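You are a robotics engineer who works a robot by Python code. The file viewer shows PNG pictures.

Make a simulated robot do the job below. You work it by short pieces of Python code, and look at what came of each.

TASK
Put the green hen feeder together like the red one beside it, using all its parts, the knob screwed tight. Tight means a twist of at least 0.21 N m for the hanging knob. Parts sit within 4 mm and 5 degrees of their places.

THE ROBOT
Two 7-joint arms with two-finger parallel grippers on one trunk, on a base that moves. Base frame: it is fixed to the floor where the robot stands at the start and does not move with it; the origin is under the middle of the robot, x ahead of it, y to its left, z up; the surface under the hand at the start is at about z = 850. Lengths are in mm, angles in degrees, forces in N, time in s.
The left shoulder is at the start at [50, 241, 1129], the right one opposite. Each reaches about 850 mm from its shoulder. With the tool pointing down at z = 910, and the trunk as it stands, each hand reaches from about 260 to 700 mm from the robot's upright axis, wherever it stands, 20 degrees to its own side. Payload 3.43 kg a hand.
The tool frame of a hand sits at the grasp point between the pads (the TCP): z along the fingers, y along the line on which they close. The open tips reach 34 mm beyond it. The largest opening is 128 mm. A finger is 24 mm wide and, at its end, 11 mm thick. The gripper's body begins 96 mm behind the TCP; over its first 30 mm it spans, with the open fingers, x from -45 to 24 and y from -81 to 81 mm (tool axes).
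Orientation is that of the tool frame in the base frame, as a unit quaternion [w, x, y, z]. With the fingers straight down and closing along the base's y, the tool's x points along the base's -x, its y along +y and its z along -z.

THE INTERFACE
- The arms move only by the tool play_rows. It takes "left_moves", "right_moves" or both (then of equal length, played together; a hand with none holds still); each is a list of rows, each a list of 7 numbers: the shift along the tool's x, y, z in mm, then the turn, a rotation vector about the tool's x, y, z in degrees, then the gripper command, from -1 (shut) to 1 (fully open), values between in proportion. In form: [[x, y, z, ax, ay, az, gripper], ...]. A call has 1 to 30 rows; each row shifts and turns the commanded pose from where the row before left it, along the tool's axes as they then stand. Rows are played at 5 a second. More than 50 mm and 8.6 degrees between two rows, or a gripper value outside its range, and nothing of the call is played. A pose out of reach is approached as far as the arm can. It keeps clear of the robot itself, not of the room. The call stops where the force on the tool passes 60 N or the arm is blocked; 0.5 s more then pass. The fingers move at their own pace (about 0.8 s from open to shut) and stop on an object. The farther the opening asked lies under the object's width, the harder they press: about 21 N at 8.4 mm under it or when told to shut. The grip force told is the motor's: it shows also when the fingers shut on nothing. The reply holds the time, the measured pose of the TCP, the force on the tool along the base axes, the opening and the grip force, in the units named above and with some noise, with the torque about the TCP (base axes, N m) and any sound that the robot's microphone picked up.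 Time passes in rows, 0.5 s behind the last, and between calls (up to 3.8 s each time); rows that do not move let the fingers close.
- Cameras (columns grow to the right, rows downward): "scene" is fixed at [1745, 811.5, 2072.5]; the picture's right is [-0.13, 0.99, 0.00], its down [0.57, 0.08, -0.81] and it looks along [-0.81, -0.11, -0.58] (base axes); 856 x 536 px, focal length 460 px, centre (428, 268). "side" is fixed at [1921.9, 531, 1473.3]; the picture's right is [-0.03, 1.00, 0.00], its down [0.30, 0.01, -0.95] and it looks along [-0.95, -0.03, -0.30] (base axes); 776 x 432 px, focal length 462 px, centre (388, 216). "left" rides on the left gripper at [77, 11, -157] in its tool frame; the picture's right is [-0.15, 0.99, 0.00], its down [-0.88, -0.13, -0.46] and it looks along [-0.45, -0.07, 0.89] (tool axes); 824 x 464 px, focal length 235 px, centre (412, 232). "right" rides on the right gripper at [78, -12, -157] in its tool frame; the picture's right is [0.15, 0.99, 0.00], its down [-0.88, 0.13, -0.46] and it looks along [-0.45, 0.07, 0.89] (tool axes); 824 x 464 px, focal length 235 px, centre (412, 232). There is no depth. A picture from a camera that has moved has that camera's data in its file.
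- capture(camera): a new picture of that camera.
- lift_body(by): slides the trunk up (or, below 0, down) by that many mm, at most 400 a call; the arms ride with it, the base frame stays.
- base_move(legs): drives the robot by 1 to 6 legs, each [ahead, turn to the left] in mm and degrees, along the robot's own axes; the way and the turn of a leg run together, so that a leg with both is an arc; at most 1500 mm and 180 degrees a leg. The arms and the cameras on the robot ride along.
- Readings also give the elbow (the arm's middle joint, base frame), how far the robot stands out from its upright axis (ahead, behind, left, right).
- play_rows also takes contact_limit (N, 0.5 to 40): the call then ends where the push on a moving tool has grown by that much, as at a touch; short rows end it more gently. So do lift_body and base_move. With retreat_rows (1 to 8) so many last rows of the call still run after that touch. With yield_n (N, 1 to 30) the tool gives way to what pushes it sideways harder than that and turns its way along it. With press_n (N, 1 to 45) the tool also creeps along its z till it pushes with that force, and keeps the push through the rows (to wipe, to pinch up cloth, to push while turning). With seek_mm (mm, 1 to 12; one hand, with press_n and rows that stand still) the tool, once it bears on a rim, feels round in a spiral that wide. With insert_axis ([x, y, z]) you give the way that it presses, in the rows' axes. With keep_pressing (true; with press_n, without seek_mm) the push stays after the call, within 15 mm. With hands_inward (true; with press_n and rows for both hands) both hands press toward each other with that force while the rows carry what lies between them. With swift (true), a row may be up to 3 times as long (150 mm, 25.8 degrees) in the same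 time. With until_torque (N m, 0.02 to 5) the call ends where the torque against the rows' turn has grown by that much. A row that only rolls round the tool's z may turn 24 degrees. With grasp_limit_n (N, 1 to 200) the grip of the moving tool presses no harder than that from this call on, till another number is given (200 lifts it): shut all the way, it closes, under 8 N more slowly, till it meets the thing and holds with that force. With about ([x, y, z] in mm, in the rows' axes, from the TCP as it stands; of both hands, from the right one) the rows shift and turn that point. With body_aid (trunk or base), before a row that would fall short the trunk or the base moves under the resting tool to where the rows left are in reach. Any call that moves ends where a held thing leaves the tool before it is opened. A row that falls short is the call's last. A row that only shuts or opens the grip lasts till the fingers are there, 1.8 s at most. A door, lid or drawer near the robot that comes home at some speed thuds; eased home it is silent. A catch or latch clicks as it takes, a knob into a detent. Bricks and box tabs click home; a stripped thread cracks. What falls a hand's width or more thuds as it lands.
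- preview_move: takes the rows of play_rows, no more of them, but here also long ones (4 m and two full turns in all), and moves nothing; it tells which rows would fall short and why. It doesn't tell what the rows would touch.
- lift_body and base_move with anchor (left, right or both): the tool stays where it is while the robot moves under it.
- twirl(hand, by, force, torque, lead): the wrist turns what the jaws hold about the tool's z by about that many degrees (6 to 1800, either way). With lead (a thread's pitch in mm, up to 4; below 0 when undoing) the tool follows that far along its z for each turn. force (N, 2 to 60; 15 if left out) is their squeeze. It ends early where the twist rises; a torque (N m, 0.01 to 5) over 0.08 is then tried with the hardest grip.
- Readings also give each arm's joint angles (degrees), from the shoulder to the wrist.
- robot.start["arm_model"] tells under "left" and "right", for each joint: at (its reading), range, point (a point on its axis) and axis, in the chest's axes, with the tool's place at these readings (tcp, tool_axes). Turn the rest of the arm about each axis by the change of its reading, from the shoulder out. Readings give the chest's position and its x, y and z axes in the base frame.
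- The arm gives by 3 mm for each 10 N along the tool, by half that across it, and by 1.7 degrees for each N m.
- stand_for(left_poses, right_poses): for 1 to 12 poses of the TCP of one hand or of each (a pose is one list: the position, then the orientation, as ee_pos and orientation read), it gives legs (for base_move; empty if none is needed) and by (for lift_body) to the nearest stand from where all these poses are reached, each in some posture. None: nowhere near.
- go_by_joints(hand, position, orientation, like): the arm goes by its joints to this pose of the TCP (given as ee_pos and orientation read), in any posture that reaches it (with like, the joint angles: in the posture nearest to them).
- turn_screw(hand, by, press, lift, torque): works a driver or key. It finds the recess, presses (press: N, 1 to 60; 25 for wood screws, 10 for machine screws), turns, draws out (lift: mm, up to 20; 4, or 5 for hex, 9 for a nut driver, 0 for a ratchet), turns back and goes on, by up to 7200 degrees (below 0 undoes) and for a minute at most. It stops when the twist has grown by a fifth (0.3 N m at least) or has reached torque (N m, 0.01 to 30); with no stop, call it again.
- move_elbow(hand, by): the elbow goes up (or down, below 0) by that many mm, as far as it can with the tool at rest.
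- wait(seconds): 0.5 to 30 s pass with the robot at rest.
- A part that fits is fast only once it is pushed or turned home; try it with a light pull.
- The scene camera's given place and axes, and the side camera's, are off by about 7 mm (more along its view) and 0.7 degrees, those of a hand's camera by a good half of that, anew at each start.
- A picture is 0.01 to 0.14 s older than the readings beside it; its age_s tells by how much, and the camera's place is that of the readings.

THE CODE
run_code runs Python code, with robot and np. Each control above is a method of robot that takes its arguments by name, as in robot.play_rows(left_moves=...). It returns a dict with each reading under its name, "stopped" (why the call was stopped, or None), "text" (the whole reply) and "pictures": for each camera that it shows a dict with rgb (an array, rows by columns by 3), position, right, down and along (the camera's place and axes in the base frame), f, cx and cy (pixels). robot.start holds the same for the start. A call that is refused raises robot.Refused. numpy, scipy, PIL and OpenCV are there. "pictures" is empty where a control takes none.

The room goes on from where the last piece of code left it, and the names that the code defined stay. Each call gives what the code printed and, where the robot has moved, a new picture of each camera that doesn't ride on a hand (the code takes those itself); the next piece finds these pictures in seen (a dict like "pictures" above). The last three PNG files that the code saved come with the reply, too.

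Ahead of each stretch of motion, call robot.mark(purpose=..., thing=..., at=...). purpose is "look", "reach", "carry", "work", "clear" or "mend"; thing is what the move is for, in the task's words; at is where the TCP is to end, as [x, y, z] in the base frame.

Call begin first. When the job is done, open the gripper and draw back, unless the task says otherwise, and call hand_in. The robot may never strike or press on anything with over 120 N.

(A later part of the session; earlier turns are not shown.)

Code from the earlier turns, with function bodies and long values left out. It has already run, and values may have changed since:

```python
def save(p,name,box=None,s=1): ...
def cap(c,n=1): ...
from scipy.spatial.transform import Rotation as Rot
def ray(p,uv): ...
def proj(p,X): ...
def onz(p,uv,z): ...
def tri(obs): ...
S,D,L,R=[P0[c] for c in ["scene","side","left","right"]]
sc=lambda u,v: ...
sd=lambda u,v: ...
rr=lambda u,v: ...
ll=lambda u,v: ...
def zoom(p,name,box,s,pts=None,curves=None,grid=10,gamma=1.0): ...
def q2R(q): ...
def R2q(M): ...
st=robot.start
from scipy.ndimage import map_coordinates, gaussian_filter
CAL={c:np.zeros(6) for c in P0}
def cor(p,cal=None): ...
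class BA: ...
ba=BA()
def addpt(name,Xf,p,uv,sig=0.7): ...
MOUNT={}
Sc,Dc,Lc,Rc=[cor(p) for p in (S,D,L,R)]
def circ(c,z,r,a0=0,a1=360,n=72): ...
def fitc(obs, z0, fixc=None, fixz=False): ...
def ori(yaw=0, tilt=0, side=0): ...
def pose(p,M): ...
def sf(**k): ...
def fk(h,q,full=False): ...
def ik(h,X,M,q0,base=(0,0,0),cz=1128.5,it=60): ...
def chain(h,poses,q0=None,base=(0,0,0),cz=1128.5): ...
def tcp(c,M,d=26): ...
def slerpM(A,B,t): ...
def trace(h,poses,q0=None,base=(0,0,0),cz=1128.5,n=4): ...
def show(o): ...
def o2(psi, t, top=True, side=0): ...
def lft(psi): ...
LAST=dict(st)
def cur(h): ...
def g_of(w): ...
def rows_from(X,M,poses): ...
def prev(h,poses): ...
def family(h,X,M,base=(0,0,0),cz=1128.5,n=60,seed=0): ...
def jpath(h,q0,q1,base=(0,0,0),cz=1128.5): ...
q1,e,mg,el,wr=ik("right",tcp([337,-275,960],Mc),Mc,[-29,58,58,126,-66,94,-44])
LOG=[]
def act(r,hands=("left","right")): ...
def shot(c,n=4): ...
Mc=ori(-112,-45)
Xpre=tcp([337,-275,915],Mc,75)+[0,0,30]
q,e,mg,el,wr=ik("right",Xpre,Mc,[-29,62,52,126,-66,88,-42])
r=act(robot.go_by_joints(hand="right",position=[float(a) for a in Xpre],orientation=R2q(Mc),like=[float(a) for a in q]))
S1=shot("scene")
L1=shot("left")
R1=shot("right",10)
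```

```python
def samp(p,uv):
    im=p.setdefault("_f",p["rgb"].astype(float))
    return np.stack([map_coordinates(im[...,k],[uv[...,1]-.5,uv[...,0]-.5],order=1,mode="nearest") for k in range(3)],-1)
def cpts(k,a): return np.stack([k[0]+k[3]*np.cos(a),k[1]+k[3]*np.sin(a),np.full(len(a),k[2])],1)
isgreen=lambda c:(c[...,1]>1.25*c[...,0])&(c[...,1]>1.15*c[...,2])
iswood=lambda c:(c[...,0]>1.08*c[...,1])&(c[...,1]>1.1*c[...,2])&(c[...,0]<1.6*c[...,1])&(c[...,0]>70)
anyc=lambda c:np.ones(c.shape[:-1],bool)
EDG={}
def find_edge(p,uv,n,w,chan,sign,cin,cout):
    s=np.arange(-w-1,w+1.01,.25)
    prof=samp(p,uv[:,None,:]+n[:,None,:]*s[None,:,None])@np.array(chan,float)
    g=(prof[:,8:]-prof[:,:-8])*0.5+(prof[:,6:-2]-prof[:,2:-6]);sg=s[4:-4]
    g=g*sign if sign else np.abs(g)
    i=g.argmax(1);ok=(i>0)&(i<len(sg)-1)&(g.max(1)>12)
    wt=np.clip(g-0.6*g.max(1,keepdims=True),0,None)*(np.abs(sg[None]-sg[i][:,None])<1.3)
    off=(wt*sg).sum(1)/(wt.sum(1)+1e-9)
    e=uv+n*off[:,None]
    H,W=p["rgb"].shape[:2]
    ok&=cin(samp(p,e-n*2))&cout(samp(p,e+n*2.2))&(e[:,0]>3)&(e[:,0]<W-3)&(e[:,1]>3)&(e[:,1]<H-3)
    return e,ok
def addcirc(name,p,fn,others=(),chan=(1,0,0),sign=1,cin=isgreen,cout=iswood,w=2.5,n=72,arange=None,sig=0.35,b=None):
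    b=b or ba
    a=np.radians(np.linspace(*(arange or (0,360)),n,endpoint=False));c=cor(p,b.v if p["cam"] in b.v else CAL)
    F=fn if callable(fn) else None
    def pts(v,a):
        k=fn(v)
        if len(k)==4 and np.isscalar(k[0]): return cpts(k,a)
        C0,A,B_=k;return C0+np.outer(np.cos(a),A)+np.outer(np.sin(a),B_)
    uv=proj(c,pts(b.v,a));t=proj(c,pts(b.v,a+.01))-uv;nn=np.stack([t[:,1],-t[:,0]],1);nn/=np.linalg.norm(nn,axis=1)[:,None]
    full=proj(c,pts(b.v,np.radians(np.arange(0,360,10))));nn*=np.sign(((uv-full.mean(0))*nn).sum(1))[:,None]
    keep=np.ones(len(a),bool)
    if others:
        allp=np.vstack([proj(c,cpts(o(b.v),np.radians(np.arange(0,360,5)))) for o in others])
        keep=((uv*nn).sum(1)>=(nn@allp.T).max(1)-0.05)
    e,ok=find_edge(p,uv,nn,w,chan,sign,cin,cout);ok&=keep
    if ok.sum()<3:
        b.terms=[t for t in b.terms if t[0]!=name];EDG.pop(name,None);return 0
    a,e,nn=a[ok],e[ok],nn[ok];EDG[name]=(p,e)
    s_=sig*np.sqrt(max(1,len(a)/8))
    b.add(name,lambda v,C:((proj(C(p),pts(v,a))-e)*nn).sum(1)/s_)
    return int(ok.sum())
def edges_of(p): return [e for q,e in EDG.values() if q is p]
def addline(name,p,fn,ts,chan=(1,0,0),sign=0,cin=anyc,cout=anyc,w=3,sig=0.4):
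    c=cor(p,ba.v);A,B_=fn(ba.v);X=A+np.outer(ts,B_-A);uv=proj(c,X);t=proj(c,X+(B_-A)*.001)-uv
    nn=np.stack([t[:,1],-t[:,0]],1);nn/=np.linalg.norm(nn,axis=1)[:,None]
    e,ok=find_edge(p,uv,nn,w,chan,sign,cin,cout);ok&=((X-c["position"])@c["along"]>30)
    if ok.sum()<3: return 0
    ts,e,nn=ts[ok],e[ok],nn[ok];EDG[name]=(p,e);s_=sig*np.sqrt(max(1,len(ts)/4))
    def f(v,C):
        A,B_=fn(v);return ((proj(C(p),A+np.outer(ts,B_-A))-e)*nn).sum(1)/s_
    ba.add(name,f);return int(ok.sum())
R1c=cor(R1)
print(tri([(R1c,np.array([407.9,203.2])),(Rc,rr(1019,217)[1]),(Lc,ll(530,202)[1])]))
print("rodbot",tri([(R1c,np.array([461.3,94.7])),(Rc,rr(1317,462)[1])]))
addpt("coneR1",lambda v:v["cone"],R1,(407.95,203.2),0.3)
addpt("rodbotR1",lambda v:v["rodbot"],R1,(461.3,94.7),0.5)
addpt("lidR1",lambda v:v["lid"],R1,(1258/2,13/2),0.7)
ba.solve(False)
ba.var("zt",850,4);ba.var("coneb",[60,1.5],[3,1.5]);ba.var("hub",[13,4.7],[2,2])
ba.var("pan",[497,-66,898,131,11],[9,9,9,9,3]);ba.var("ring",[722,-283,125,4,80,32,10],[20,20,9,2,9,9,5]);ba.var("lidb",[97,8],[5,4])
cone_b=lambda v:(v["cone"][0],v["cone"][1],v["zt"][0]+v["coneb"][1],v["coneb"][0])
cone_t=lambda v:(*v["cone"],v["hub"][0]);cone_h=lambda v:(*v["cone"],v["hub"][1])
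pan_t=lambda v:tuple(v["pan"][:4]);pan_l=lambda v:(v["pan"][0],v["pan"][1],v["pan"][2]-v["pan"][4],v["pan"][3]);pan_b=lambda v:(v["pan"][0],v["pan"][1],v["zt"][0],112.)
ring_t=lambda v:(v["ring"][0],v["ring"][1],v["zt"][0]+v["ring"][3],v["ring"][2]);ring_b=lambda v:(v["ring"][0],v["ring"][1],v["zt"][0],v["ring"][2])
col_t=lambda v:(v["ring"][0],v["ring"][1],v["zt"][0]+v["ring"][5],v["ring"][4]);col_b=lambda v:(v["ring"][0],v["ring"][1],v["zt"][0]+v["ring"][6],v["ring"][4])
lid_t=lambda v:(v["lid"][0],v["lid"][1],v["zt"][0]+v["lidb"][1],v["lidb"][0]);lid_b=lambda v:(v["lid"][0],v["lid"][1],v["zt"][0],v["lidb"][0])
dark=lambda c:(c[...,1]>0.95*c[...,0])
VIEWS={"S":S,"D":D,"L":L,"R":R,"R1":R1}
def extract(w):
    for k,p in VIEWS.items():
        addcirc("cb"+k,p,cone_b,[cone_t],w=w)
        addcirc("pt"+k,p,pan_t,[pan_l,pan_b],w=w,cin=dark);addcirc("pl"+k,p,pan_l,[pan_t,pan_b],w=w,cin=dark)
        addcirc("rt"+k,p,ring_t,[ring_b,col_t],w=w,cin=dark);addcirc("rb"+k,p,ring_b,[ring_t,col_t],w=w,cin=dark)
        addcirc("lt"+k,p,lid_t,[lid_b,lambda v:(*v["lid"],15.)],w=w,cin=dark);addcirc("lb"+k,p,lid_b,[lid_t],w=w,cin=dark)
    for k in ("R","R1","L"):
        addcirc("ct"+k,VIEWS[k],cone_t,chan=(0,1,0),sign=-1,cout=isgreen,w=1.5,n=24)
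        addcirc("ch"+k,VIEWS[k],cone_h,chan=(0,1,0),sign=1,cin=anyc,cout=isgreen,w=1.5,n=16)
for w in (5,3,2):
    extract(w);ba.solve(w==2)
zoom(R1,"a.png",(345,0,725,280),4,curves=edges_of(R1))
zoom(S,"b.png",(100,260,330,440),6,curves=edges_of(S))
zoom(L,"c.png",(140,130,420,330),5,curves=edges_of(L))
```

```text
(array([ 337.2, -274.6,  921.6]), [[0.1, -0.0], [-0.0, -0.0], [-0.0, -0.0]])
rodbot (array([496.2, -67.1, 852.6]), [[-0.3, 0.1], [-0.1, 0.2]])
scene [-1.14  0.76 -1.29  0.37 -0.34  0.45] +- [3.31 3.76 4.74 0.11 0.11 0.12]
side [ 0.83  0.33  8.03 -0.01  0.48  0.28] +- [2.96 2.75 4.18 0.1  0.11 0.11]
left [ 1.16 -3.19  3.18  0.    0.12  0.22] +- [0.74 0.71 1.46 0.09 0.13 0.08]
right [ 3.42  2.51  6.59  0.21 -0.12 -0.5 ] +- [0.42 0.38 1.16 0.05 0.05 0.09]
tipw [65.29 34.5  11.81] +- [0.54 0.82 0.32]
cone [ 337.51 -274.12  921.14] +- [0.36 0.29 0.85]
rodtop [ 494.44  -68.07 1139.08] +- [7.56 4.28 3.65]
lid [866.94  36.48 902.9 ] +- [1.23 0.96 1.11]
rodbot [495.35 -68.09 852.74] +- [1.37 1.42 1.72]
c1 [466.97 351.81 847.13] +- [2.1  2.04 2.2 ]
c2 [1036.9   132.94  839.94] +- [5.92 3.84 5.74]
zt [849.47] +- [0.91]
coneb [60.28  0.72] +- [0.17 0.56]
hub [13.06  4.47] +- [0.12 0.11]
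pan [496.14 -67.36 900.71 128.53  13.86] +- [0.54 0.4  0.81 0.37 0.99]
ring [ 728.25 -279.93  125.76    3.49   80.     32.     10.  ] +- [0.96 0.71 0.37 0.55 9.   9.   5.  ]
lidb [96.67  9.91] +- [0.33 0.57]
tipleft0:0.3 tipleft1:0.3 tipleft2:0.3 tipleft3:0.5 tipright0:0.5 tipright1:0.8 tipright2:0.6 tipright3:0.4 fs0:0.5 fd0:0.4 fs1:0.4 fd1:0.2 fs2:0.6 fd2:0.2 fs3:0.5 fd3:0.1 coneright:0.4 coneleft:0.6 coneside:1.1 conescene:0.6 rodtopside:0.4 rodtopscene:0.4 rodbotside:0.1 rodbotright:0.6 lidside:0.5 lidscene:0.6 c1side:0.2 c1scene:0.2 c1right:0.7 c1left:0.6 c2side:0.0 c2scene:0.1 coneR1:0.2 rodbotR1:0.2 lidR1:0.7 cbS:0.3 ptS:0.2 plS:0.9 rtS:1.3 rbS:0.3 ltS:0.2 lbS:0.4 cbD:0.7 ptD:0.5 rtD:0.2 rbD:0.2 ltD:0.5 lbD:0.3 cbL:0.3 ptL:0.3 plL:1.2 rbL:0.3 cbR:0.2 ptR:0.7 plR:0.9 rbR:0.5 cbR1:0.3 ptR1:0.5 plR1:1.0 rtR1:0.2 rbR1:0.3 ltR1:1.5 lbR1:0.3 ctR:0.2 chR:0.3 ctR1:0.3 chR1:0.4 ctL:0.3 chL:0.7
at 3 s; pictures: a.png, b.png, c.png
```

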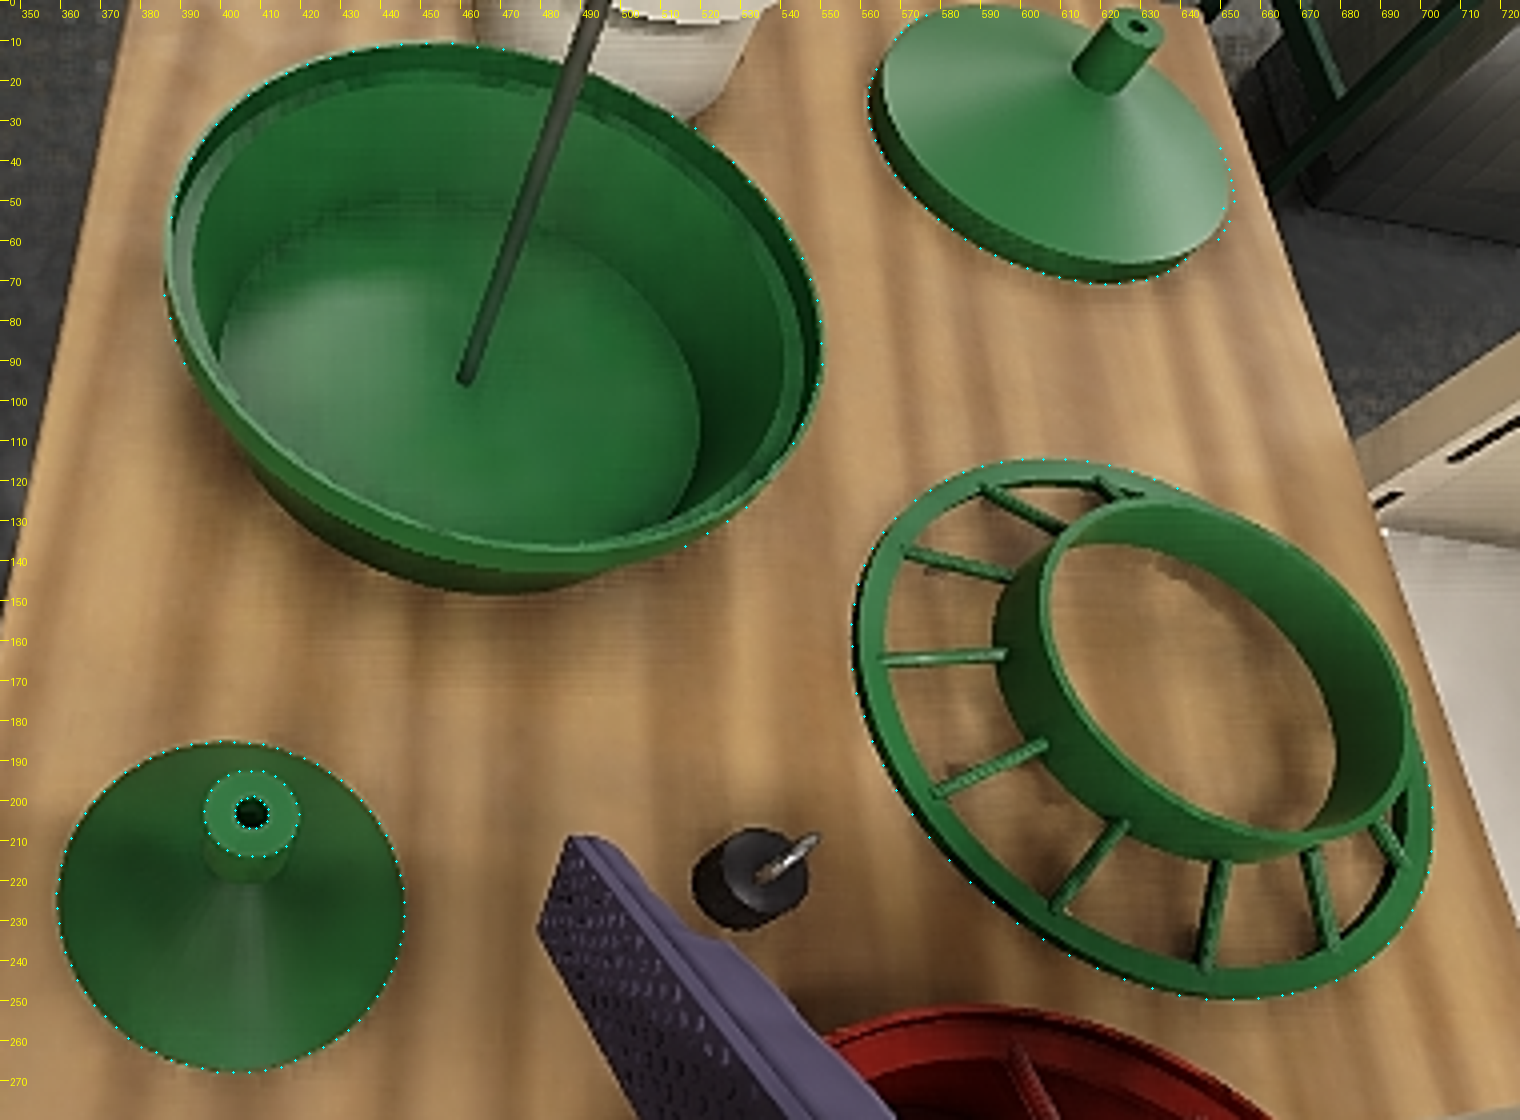

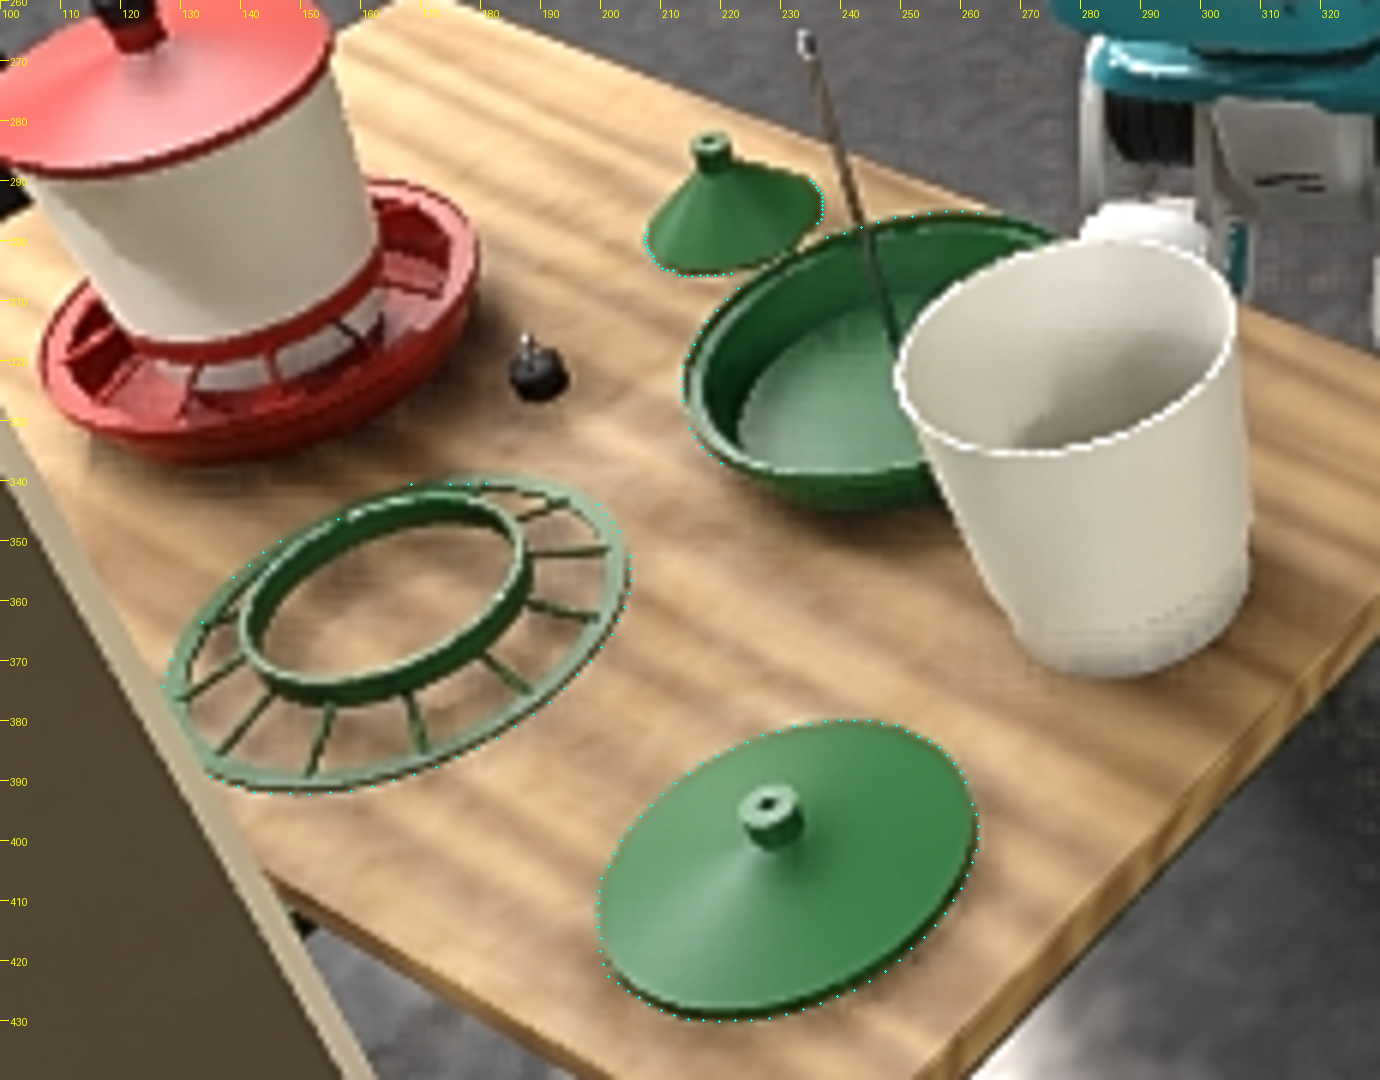

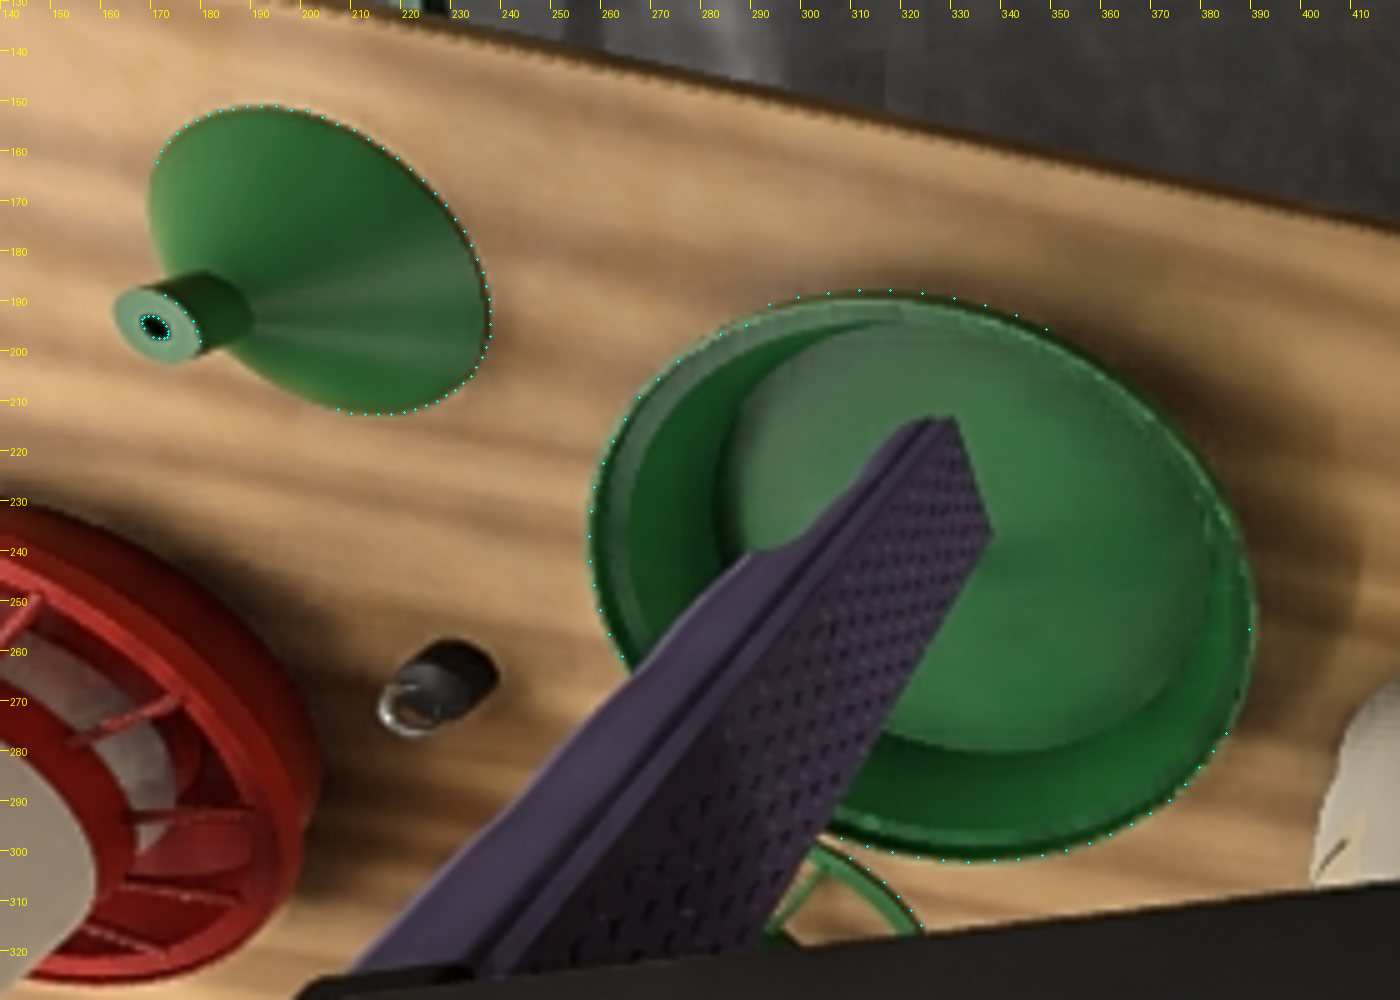

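```python
def oncyl(p,uv,c,r,far=False):
    o,d=ray(cor(p),uv);a=d[:2]@d[:2];b=2*d[:2]@(o[:2]-c[:2]);cc=((o[:2]-c[:2])**2).sum()-r*r
    t=(-b+(1 if far else -1)*np.sqrt(b*b-4*a*cc))/(2*a);return o+t*d
print("hub bottom",oncyl(R1,(406,221),ba.v["cone"],13),oncyl(L,(190.3,192.5),ba.v["cone"],13))
def plan(h,wps,g0=None,v=30,w=7.5,n=None,ease=True,blend=25):
    """wps: list of (X,M,g); returns poses along a corner-rounded path"""
    X,M=cur(h);g0=g0 if g0 is not None else GR[h]
    pts=[(X,M,g0)]+[(np.array(a,float),b,c) for a,b,c in wps]
    seg=[max(np.linalg.norm(b[0]-a[0])/v,np.degrees(np.linalg.norm(Rot.from_matrix(a[1].T@b[1]).as_rotvec()))/w,1e-3) for a,b in zip(pts,pts[1:])]
    cum=np.r_[0,np.cumsum(seg)];T=cum[-1]
    def at(s):
        s=min(max(s,0),T);i=min(np.searchsorted(cum,s,side="right")-1,len(seg)-1);u=(s-cum[i])/seg[i];a,b=pts[i],pts[i+1]
        return a[0]+(b[0]-a[0])*u,slerpM(a[1],b[1],u),a[2]+(b[2]-a[2])*u
    N=n or max(1,int(np.ceil(T+(1.5 if ease and T>1 else 0))))
    if ease and N>=4:
        wts=np.ones(N);wts[0]=.5;wts[-1]=.35;wts[-2]=.7
    else: wts=np.ones(N)
    ss=np.cumsum(wts)/wts.sum()*T;out=[]
    for s in ss:
        Xs,Ms,g=at(s);k=min(blend/v,s,T-s)
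        if k>0: Xs=np.mean([at(s+u)[0] for u in np.linspace(-k,k,7)],0)
        out.append((Xs,Ms,float(g)))
    return out
GR={"left":1.0,"right":1.0}
def play(left=None,right=None,**kw):
    a={}
    for h,ps in (("left",left),("right",right)):
        if ps: a[h+"_moves"]=rows_from(*cur(h),ps)
    r=robot.play_rows(**a,**kw)
    for h,ps in (("left",left),("right",right)):
        if ps: GR[h]=ps[-1][2]
    return act(r,[h for h,ps in (("left",left),("right",right)) if ps])
Xg=tcp([337.5,-274.1,917.3],Mc,26)
ps=plan("right",[(Xg-Mc[:,2]*22+[0,0,6],Mc,g_of(50)),(Xg,Mc,g_of(44))],v=18)
r=play(right=ps)
print("target",Xg,R2q(Mc))
R2=shot("right",6);L2=shot("left",6)
C=ba.v["cone"]
zoom(R2,"a.png",(330,130,490,290),7,curves=[proj(cor(R2),circ(C,C[2],13,n=24))],gamma=.75)
zoom(L2,"b.png",(90,130,250,240),9,gamma=.75)
```

```text
hub bottom [ 333.65950666 -286.53132844  899.84036249] [ 341.0763289  -261.61351542  899.74123103]
t 4.8 stopped: None
  right [329.8, -289.1, 938.5] [-0.215, 0.765, 0.517, 0.318] F [0.3, 1.8, -0.5] T [0.01, 0.0, -0.04] w 43.9 gf 0.0 q [-36.0, 64.5, 44.6, 128.9, -70.0, 75.6, -47.0]
  > right joints allow a turn about the tool's z of: [220.0, -130.0]
target [ 330.61294158 -291.14606777  935.68477631] [-0.21399385965438578, 0.7659308449664439, 0.5166268782421828, 0.31725894382498554]
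at 5 s; pictures: scene, side, a.png, b.png
```

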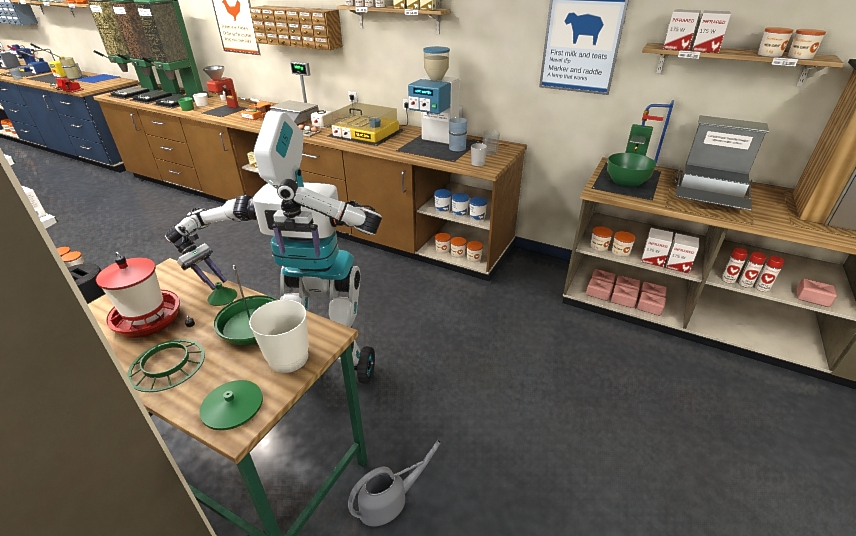

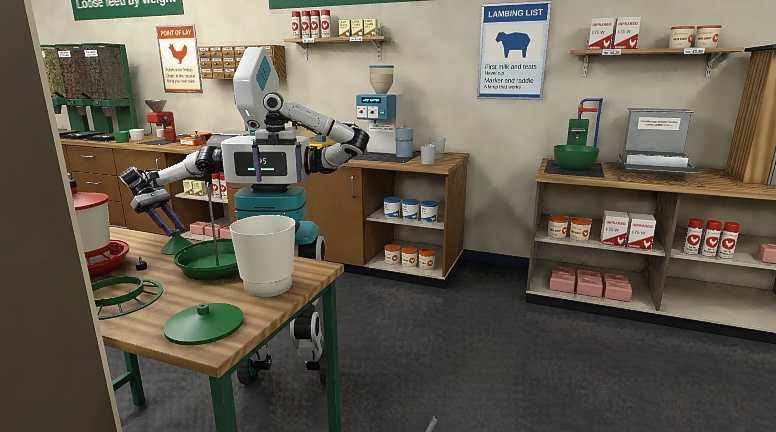

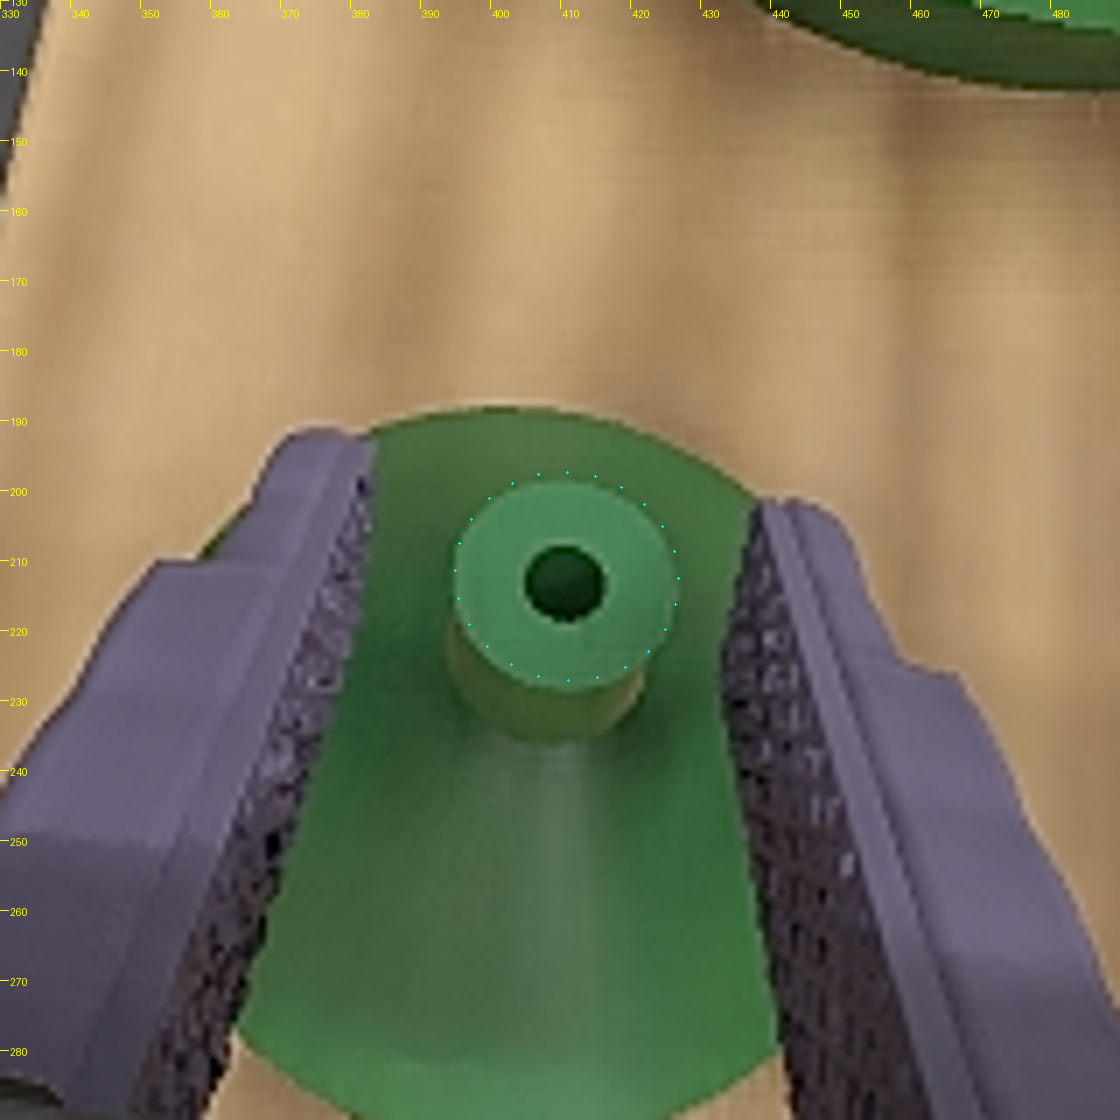

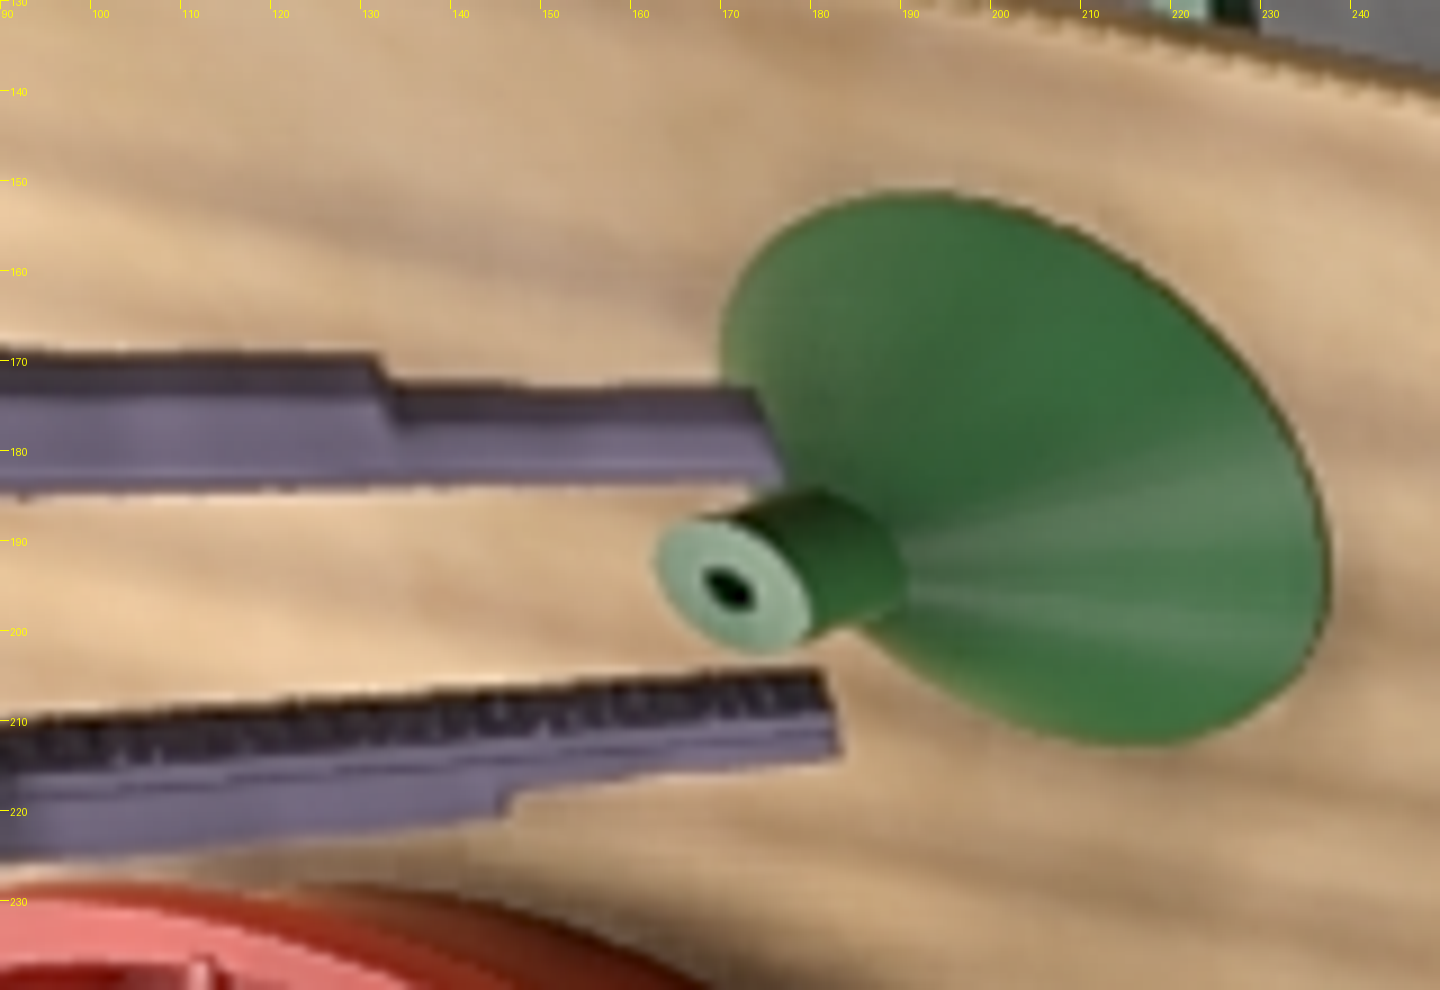

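```python
p=shot("right",1);print(p["position"],R2["position"])
def campose(p):
    # TCP pose from a hand camera's pose (finer than the rounded readings)
    B=np.stack([p["right"],p["down"],p["along"]],1);U,_,Vt=np.linalg.svd(B);B=U@Vt
    t,Bm=MOUNT[p["cam"]];M=B@Bm.T;return p["position"]-M@t,M
def setmount(h,ps):
    Bs=[p["M"].T@np.stack([p["right"],p["down"],p["along"]],1) for p in ps];U,_,Vt=np.linalg.svd(np.mean(Bs,0));Bm=U@Vt
    ts=[]
    for p in ps:
        B=np.stack([p["right"],p["down"],p["along"]],1);M=B@Bm.T;ts.append(M.T@(p["position"]-p["X"]))
    MOUNT[h]=(np.mean(ts,0),Bm);print(np.round(ts,2))
for h,p_ in(("left",L),("right",R)): p_["X"]=np.array(st[h+"_ee_pos"]);p_["M"]=q2R(st[h+"_orientation"])
setmount("right",[R,R1,R2]);setmount("left",[L,L1,L2])
print(campose(p)[0],campose(R2)[0])
LAST["right_ee_pos"]=list(campose(p)[0])
Xg=tcp([337.5,-274.1,916.3],Mc,25.5)
X,M=cur("right")
r=play(right=[(X+(Xg-X)*.7,Mc,g_of(40)),(Xg,Mc,g_of(34)),(Xg,Mc,-1)])
print(Xg)
R3=shot("right",6);L3=shot("left",6)
zoom(R3,"a.png",(330,130,490,290),7,curves=[proj(cor(R3),circ(C,C[2],13,n=24))],gamma=.75)
zoom(L3,"b.png",(90,130,250,240),9,gamma=.75)
```

```text
[ 297.4 -338.7 1103.2] [ 297.4 -338.7 1103.2]
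[[  78.83  -11.58 -156.9 ]
 [  78.42  -12.25 -157.39]
 [  75.49  -11.77 -157.48]]
[[  78.09   13.34 -158.77]
 [  78.11   13.32 -158.76]
 [  78.08   13.33 -158.79]]
[ 329.28149651 -290.65308604  937.17451988] [ 329.28149651 -290.65308604  937.17451988]
t 6.2 stopped: None
  right [331.2, -291.0, 934.9] [-0.216, 0.765, 0.517, 0.316] F [1.1, -0.8, 1.6] T [0.02, 0.12, 0.01] w 24.8 gf 20.8 q [-35.9, 64.8, 43.8, 128.4, -70.0, 75.1, -47.4]
  > right joints allow a turn about the tool's z of: [220.0, -130.0]
[ 330.74538501 -290.81825877  934.33122292]
at 6 s; pictures: scene, side, a.png, b.png
```

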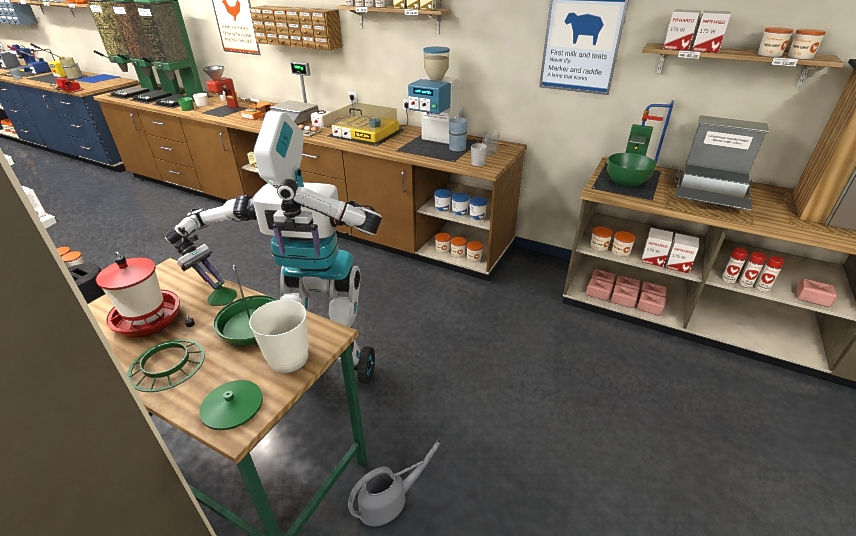

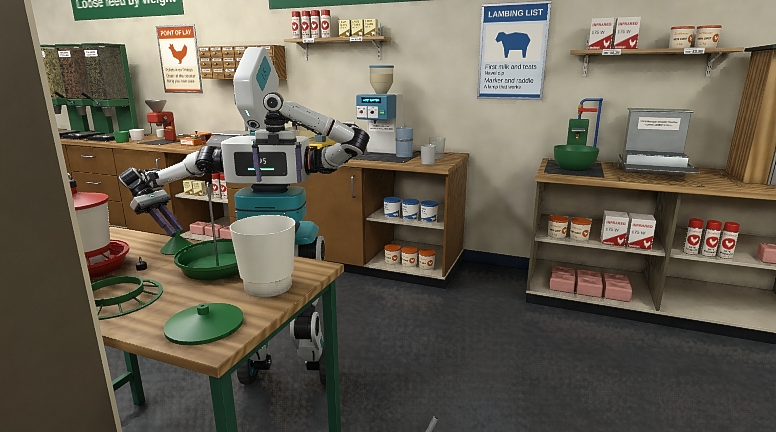

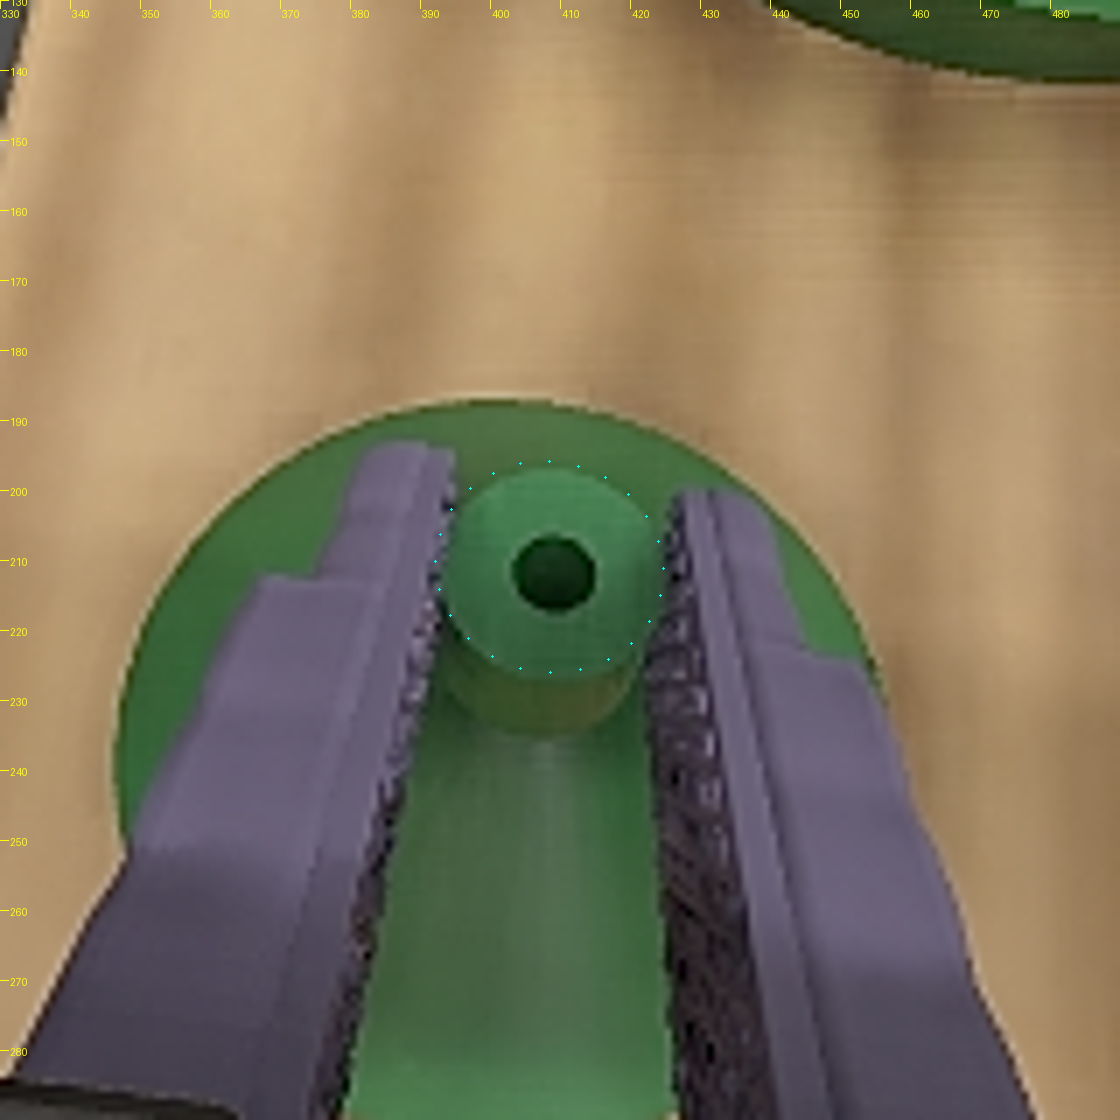

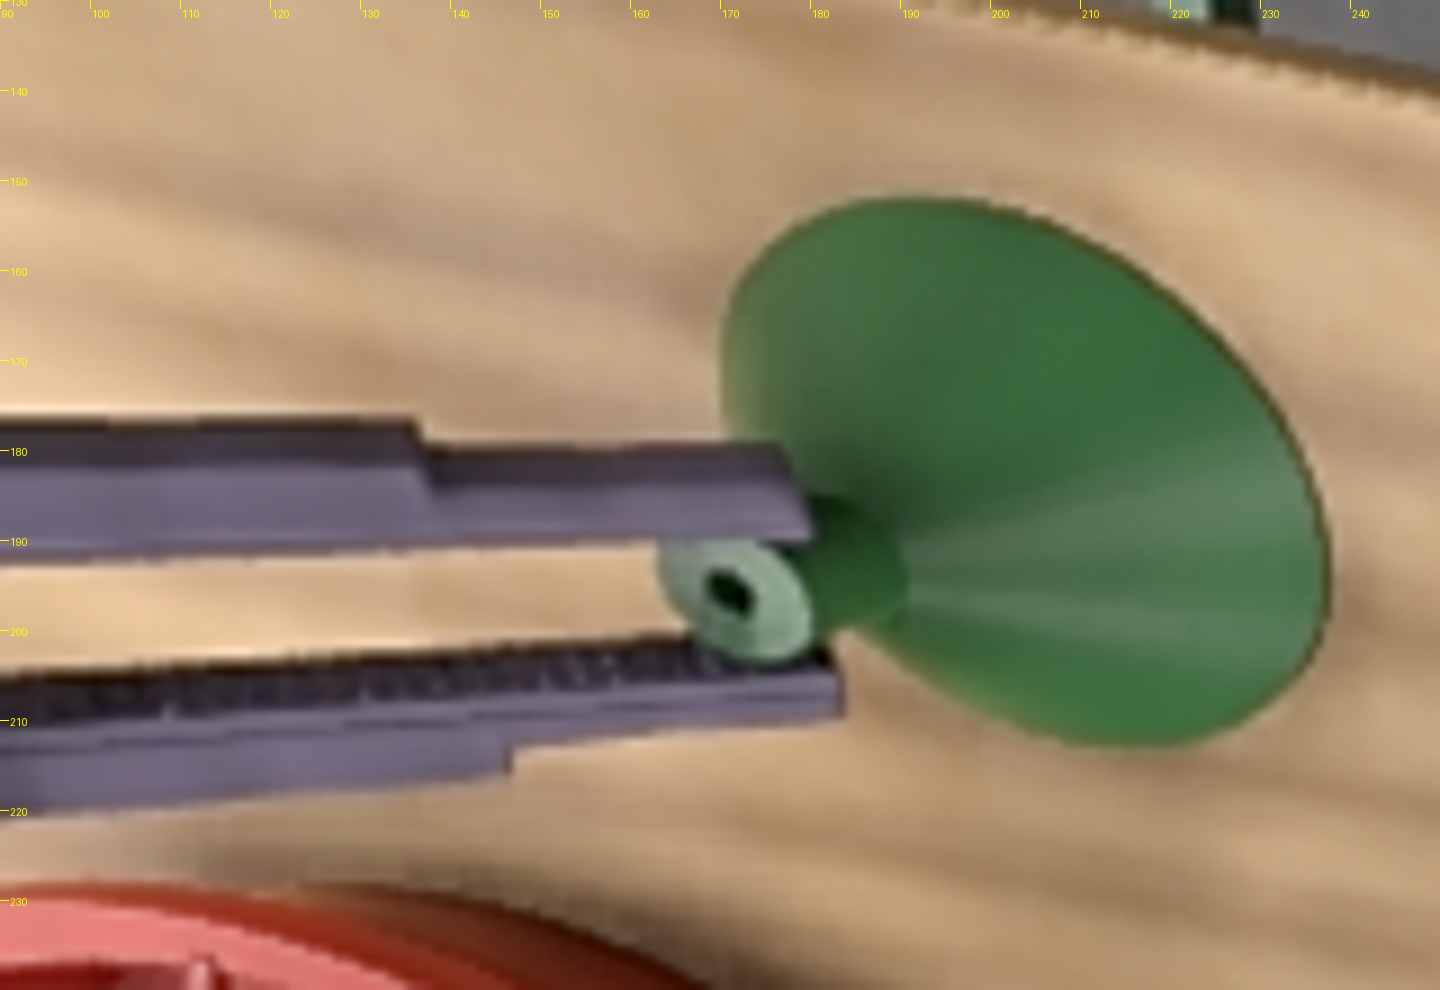

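```python
setmount("right",[R,R3]);setmount("left",[L,L1,L2])
def sync(h):
    p=robot.capture(camera=h)["pictures"][h];p["cam"]=h
    X,M=campose(p);LAST[h+"_ee_pos"]=list(X);LAST[h+"_orientation"]=R2q(M);return X,M
def shot(c,n=4):
    p=cap(c,n);p["cam"]=c
    if c in("left","right"):
        p["X"],p["M"]=campose(p);LAST[c+"_ee_pos"]=list(p["X"]);LAST[c+"_orientation"]=R2q(p["M"])
    return p
X,M=sync("right");print(X,R2q(M))
robot.mark(purpose="carry",thing="green cone",at=[float(a) for a in tcp([496,-67.5,920],Mc)])
r=play(right=plan("right",[(X+[2,3,50],Mc,-1)],v=25,n=3))
Xo=tcp([453,-174,1225],Mc)
q,e,mg,el,wr=ik("right",Xo,Mc,[105,52,-58,98,-58,88,-10]);print(q.round(),e)
jpath("right",r["right_joint angles"],q)
r=act(robot.go_by_joints(hand="right",position=[float(a) for a in Xo],orientation=R2q(Mc),like=[float(a) for a in q]),["right"])
R4=shot("right",10);S4=shot("scene",6);D4=shot("side",6)
print(R4["X"],Xo)
save(R4,"a.png",s=2)
zoom(R4,"b.png",(330,110,490,290),7,pts=[proj(cor(R4),[496,-67.5,1139]),proj(cor(R4),[496,-67.5,853])],gamma=.75)
```

```text
[[  78.8   -11.74 -156.9 ]
 [  77.06  -11.65 -156.7 ]]
[[  78.09   13.34 -158.77]
 [  78.11   13.32 -158.76]
 [  78.08   13.33 -158.79]]
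[ 331.03946989 -291.52103441  934.21982401] [-0.21615672596740307, 0.7655351306191621, 0.5169443559082909, 0.3162289779598283]
t 7.2 stopped: None
  right [333.1, -286.7, 984.7] [-0.212, 0.765, 0.518, 0.319] F [0.0, -0.5, -0.2] T [-0.04, 0.01, 0.03] w 24.8 gf 21.5 q [-31.8, 68.5, 48.9, 129.0, -65.2, 78.8, -41.1]
  > right joints allow a turn about the tool's z of: [220.0, -140.0]
[115.  58. -69.  93. -54.  87. -17.] 1.9553773625868776e-13
0.0 tcp [ 334. -287.  986.] z [ 0.27  0.66 -0.71] wr [ 270. -442. 1152.] el [   9. -535. 1037.]
0.12 tcp [ 358. -274. 1007.] z [ 0.27  0.73 -0.63] wr [ 294. -446. 1156.] el [  41. -531. 1018.]
0.25 tcp [ 381. -257. 1033.] z [ 0.25  0.78 -0.57] wr [ 321. -442. 1167.] el [  79. -527. 1009.]
0.38 tcp [ 400. -237. 1062.] z [ 0.22  0.82 -0.53] wr [ 350. -431. 1187.] el [ 121. -521. 1015.]
0.5 tcp [ 416. -217. 1094.] z [ 0.18  0.83 -0.53] wr [ 375. -414. 1218.] el [ 160. -516. 1034.]
0.62 tcp [ 428. -200. 1128.] z [ 0.15  0.82 -0.55] wr [ 393. -393. 1259.] el [ 193. -510. 1067.]
0.75 tcp [ 437. -187. 1164.] z [ 0.15  0.78 -0.6 ] wr [ 402. -373. 1306.] el [ 214. -504. 1111.]
0.88 tcp [ 443. -184. 1202.] z [ 0.19  0.73 -0.66] wr [ 399. -356. 1357.] el [ 221. -498. 1161.]
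1.0 tcp [ 446. -191. 1243.] z [ 0.26  0.66 -0.71] wr [ 384. -346. 1410.] el [ 212. -493. 1212.]
t 12.4 stopped: None
  right [445.6, -190.6, 1243.0] [-0.214, 0.767, 0.516, 0.317] F [0.6, 0.3, -0.6] T [0.0, 0.0, -0.01] w 24.8 gf 20.8 q [113.5, 57.2, -66.7, 93.0, -55.2, 88.3, -16.3]
[ 444.08648675 -190.95379093 1244.02787958] [ 446.11294158 -191.04606777 1243.38477631]
at 12 s; pictures: scene, side, a.png, b.png
```

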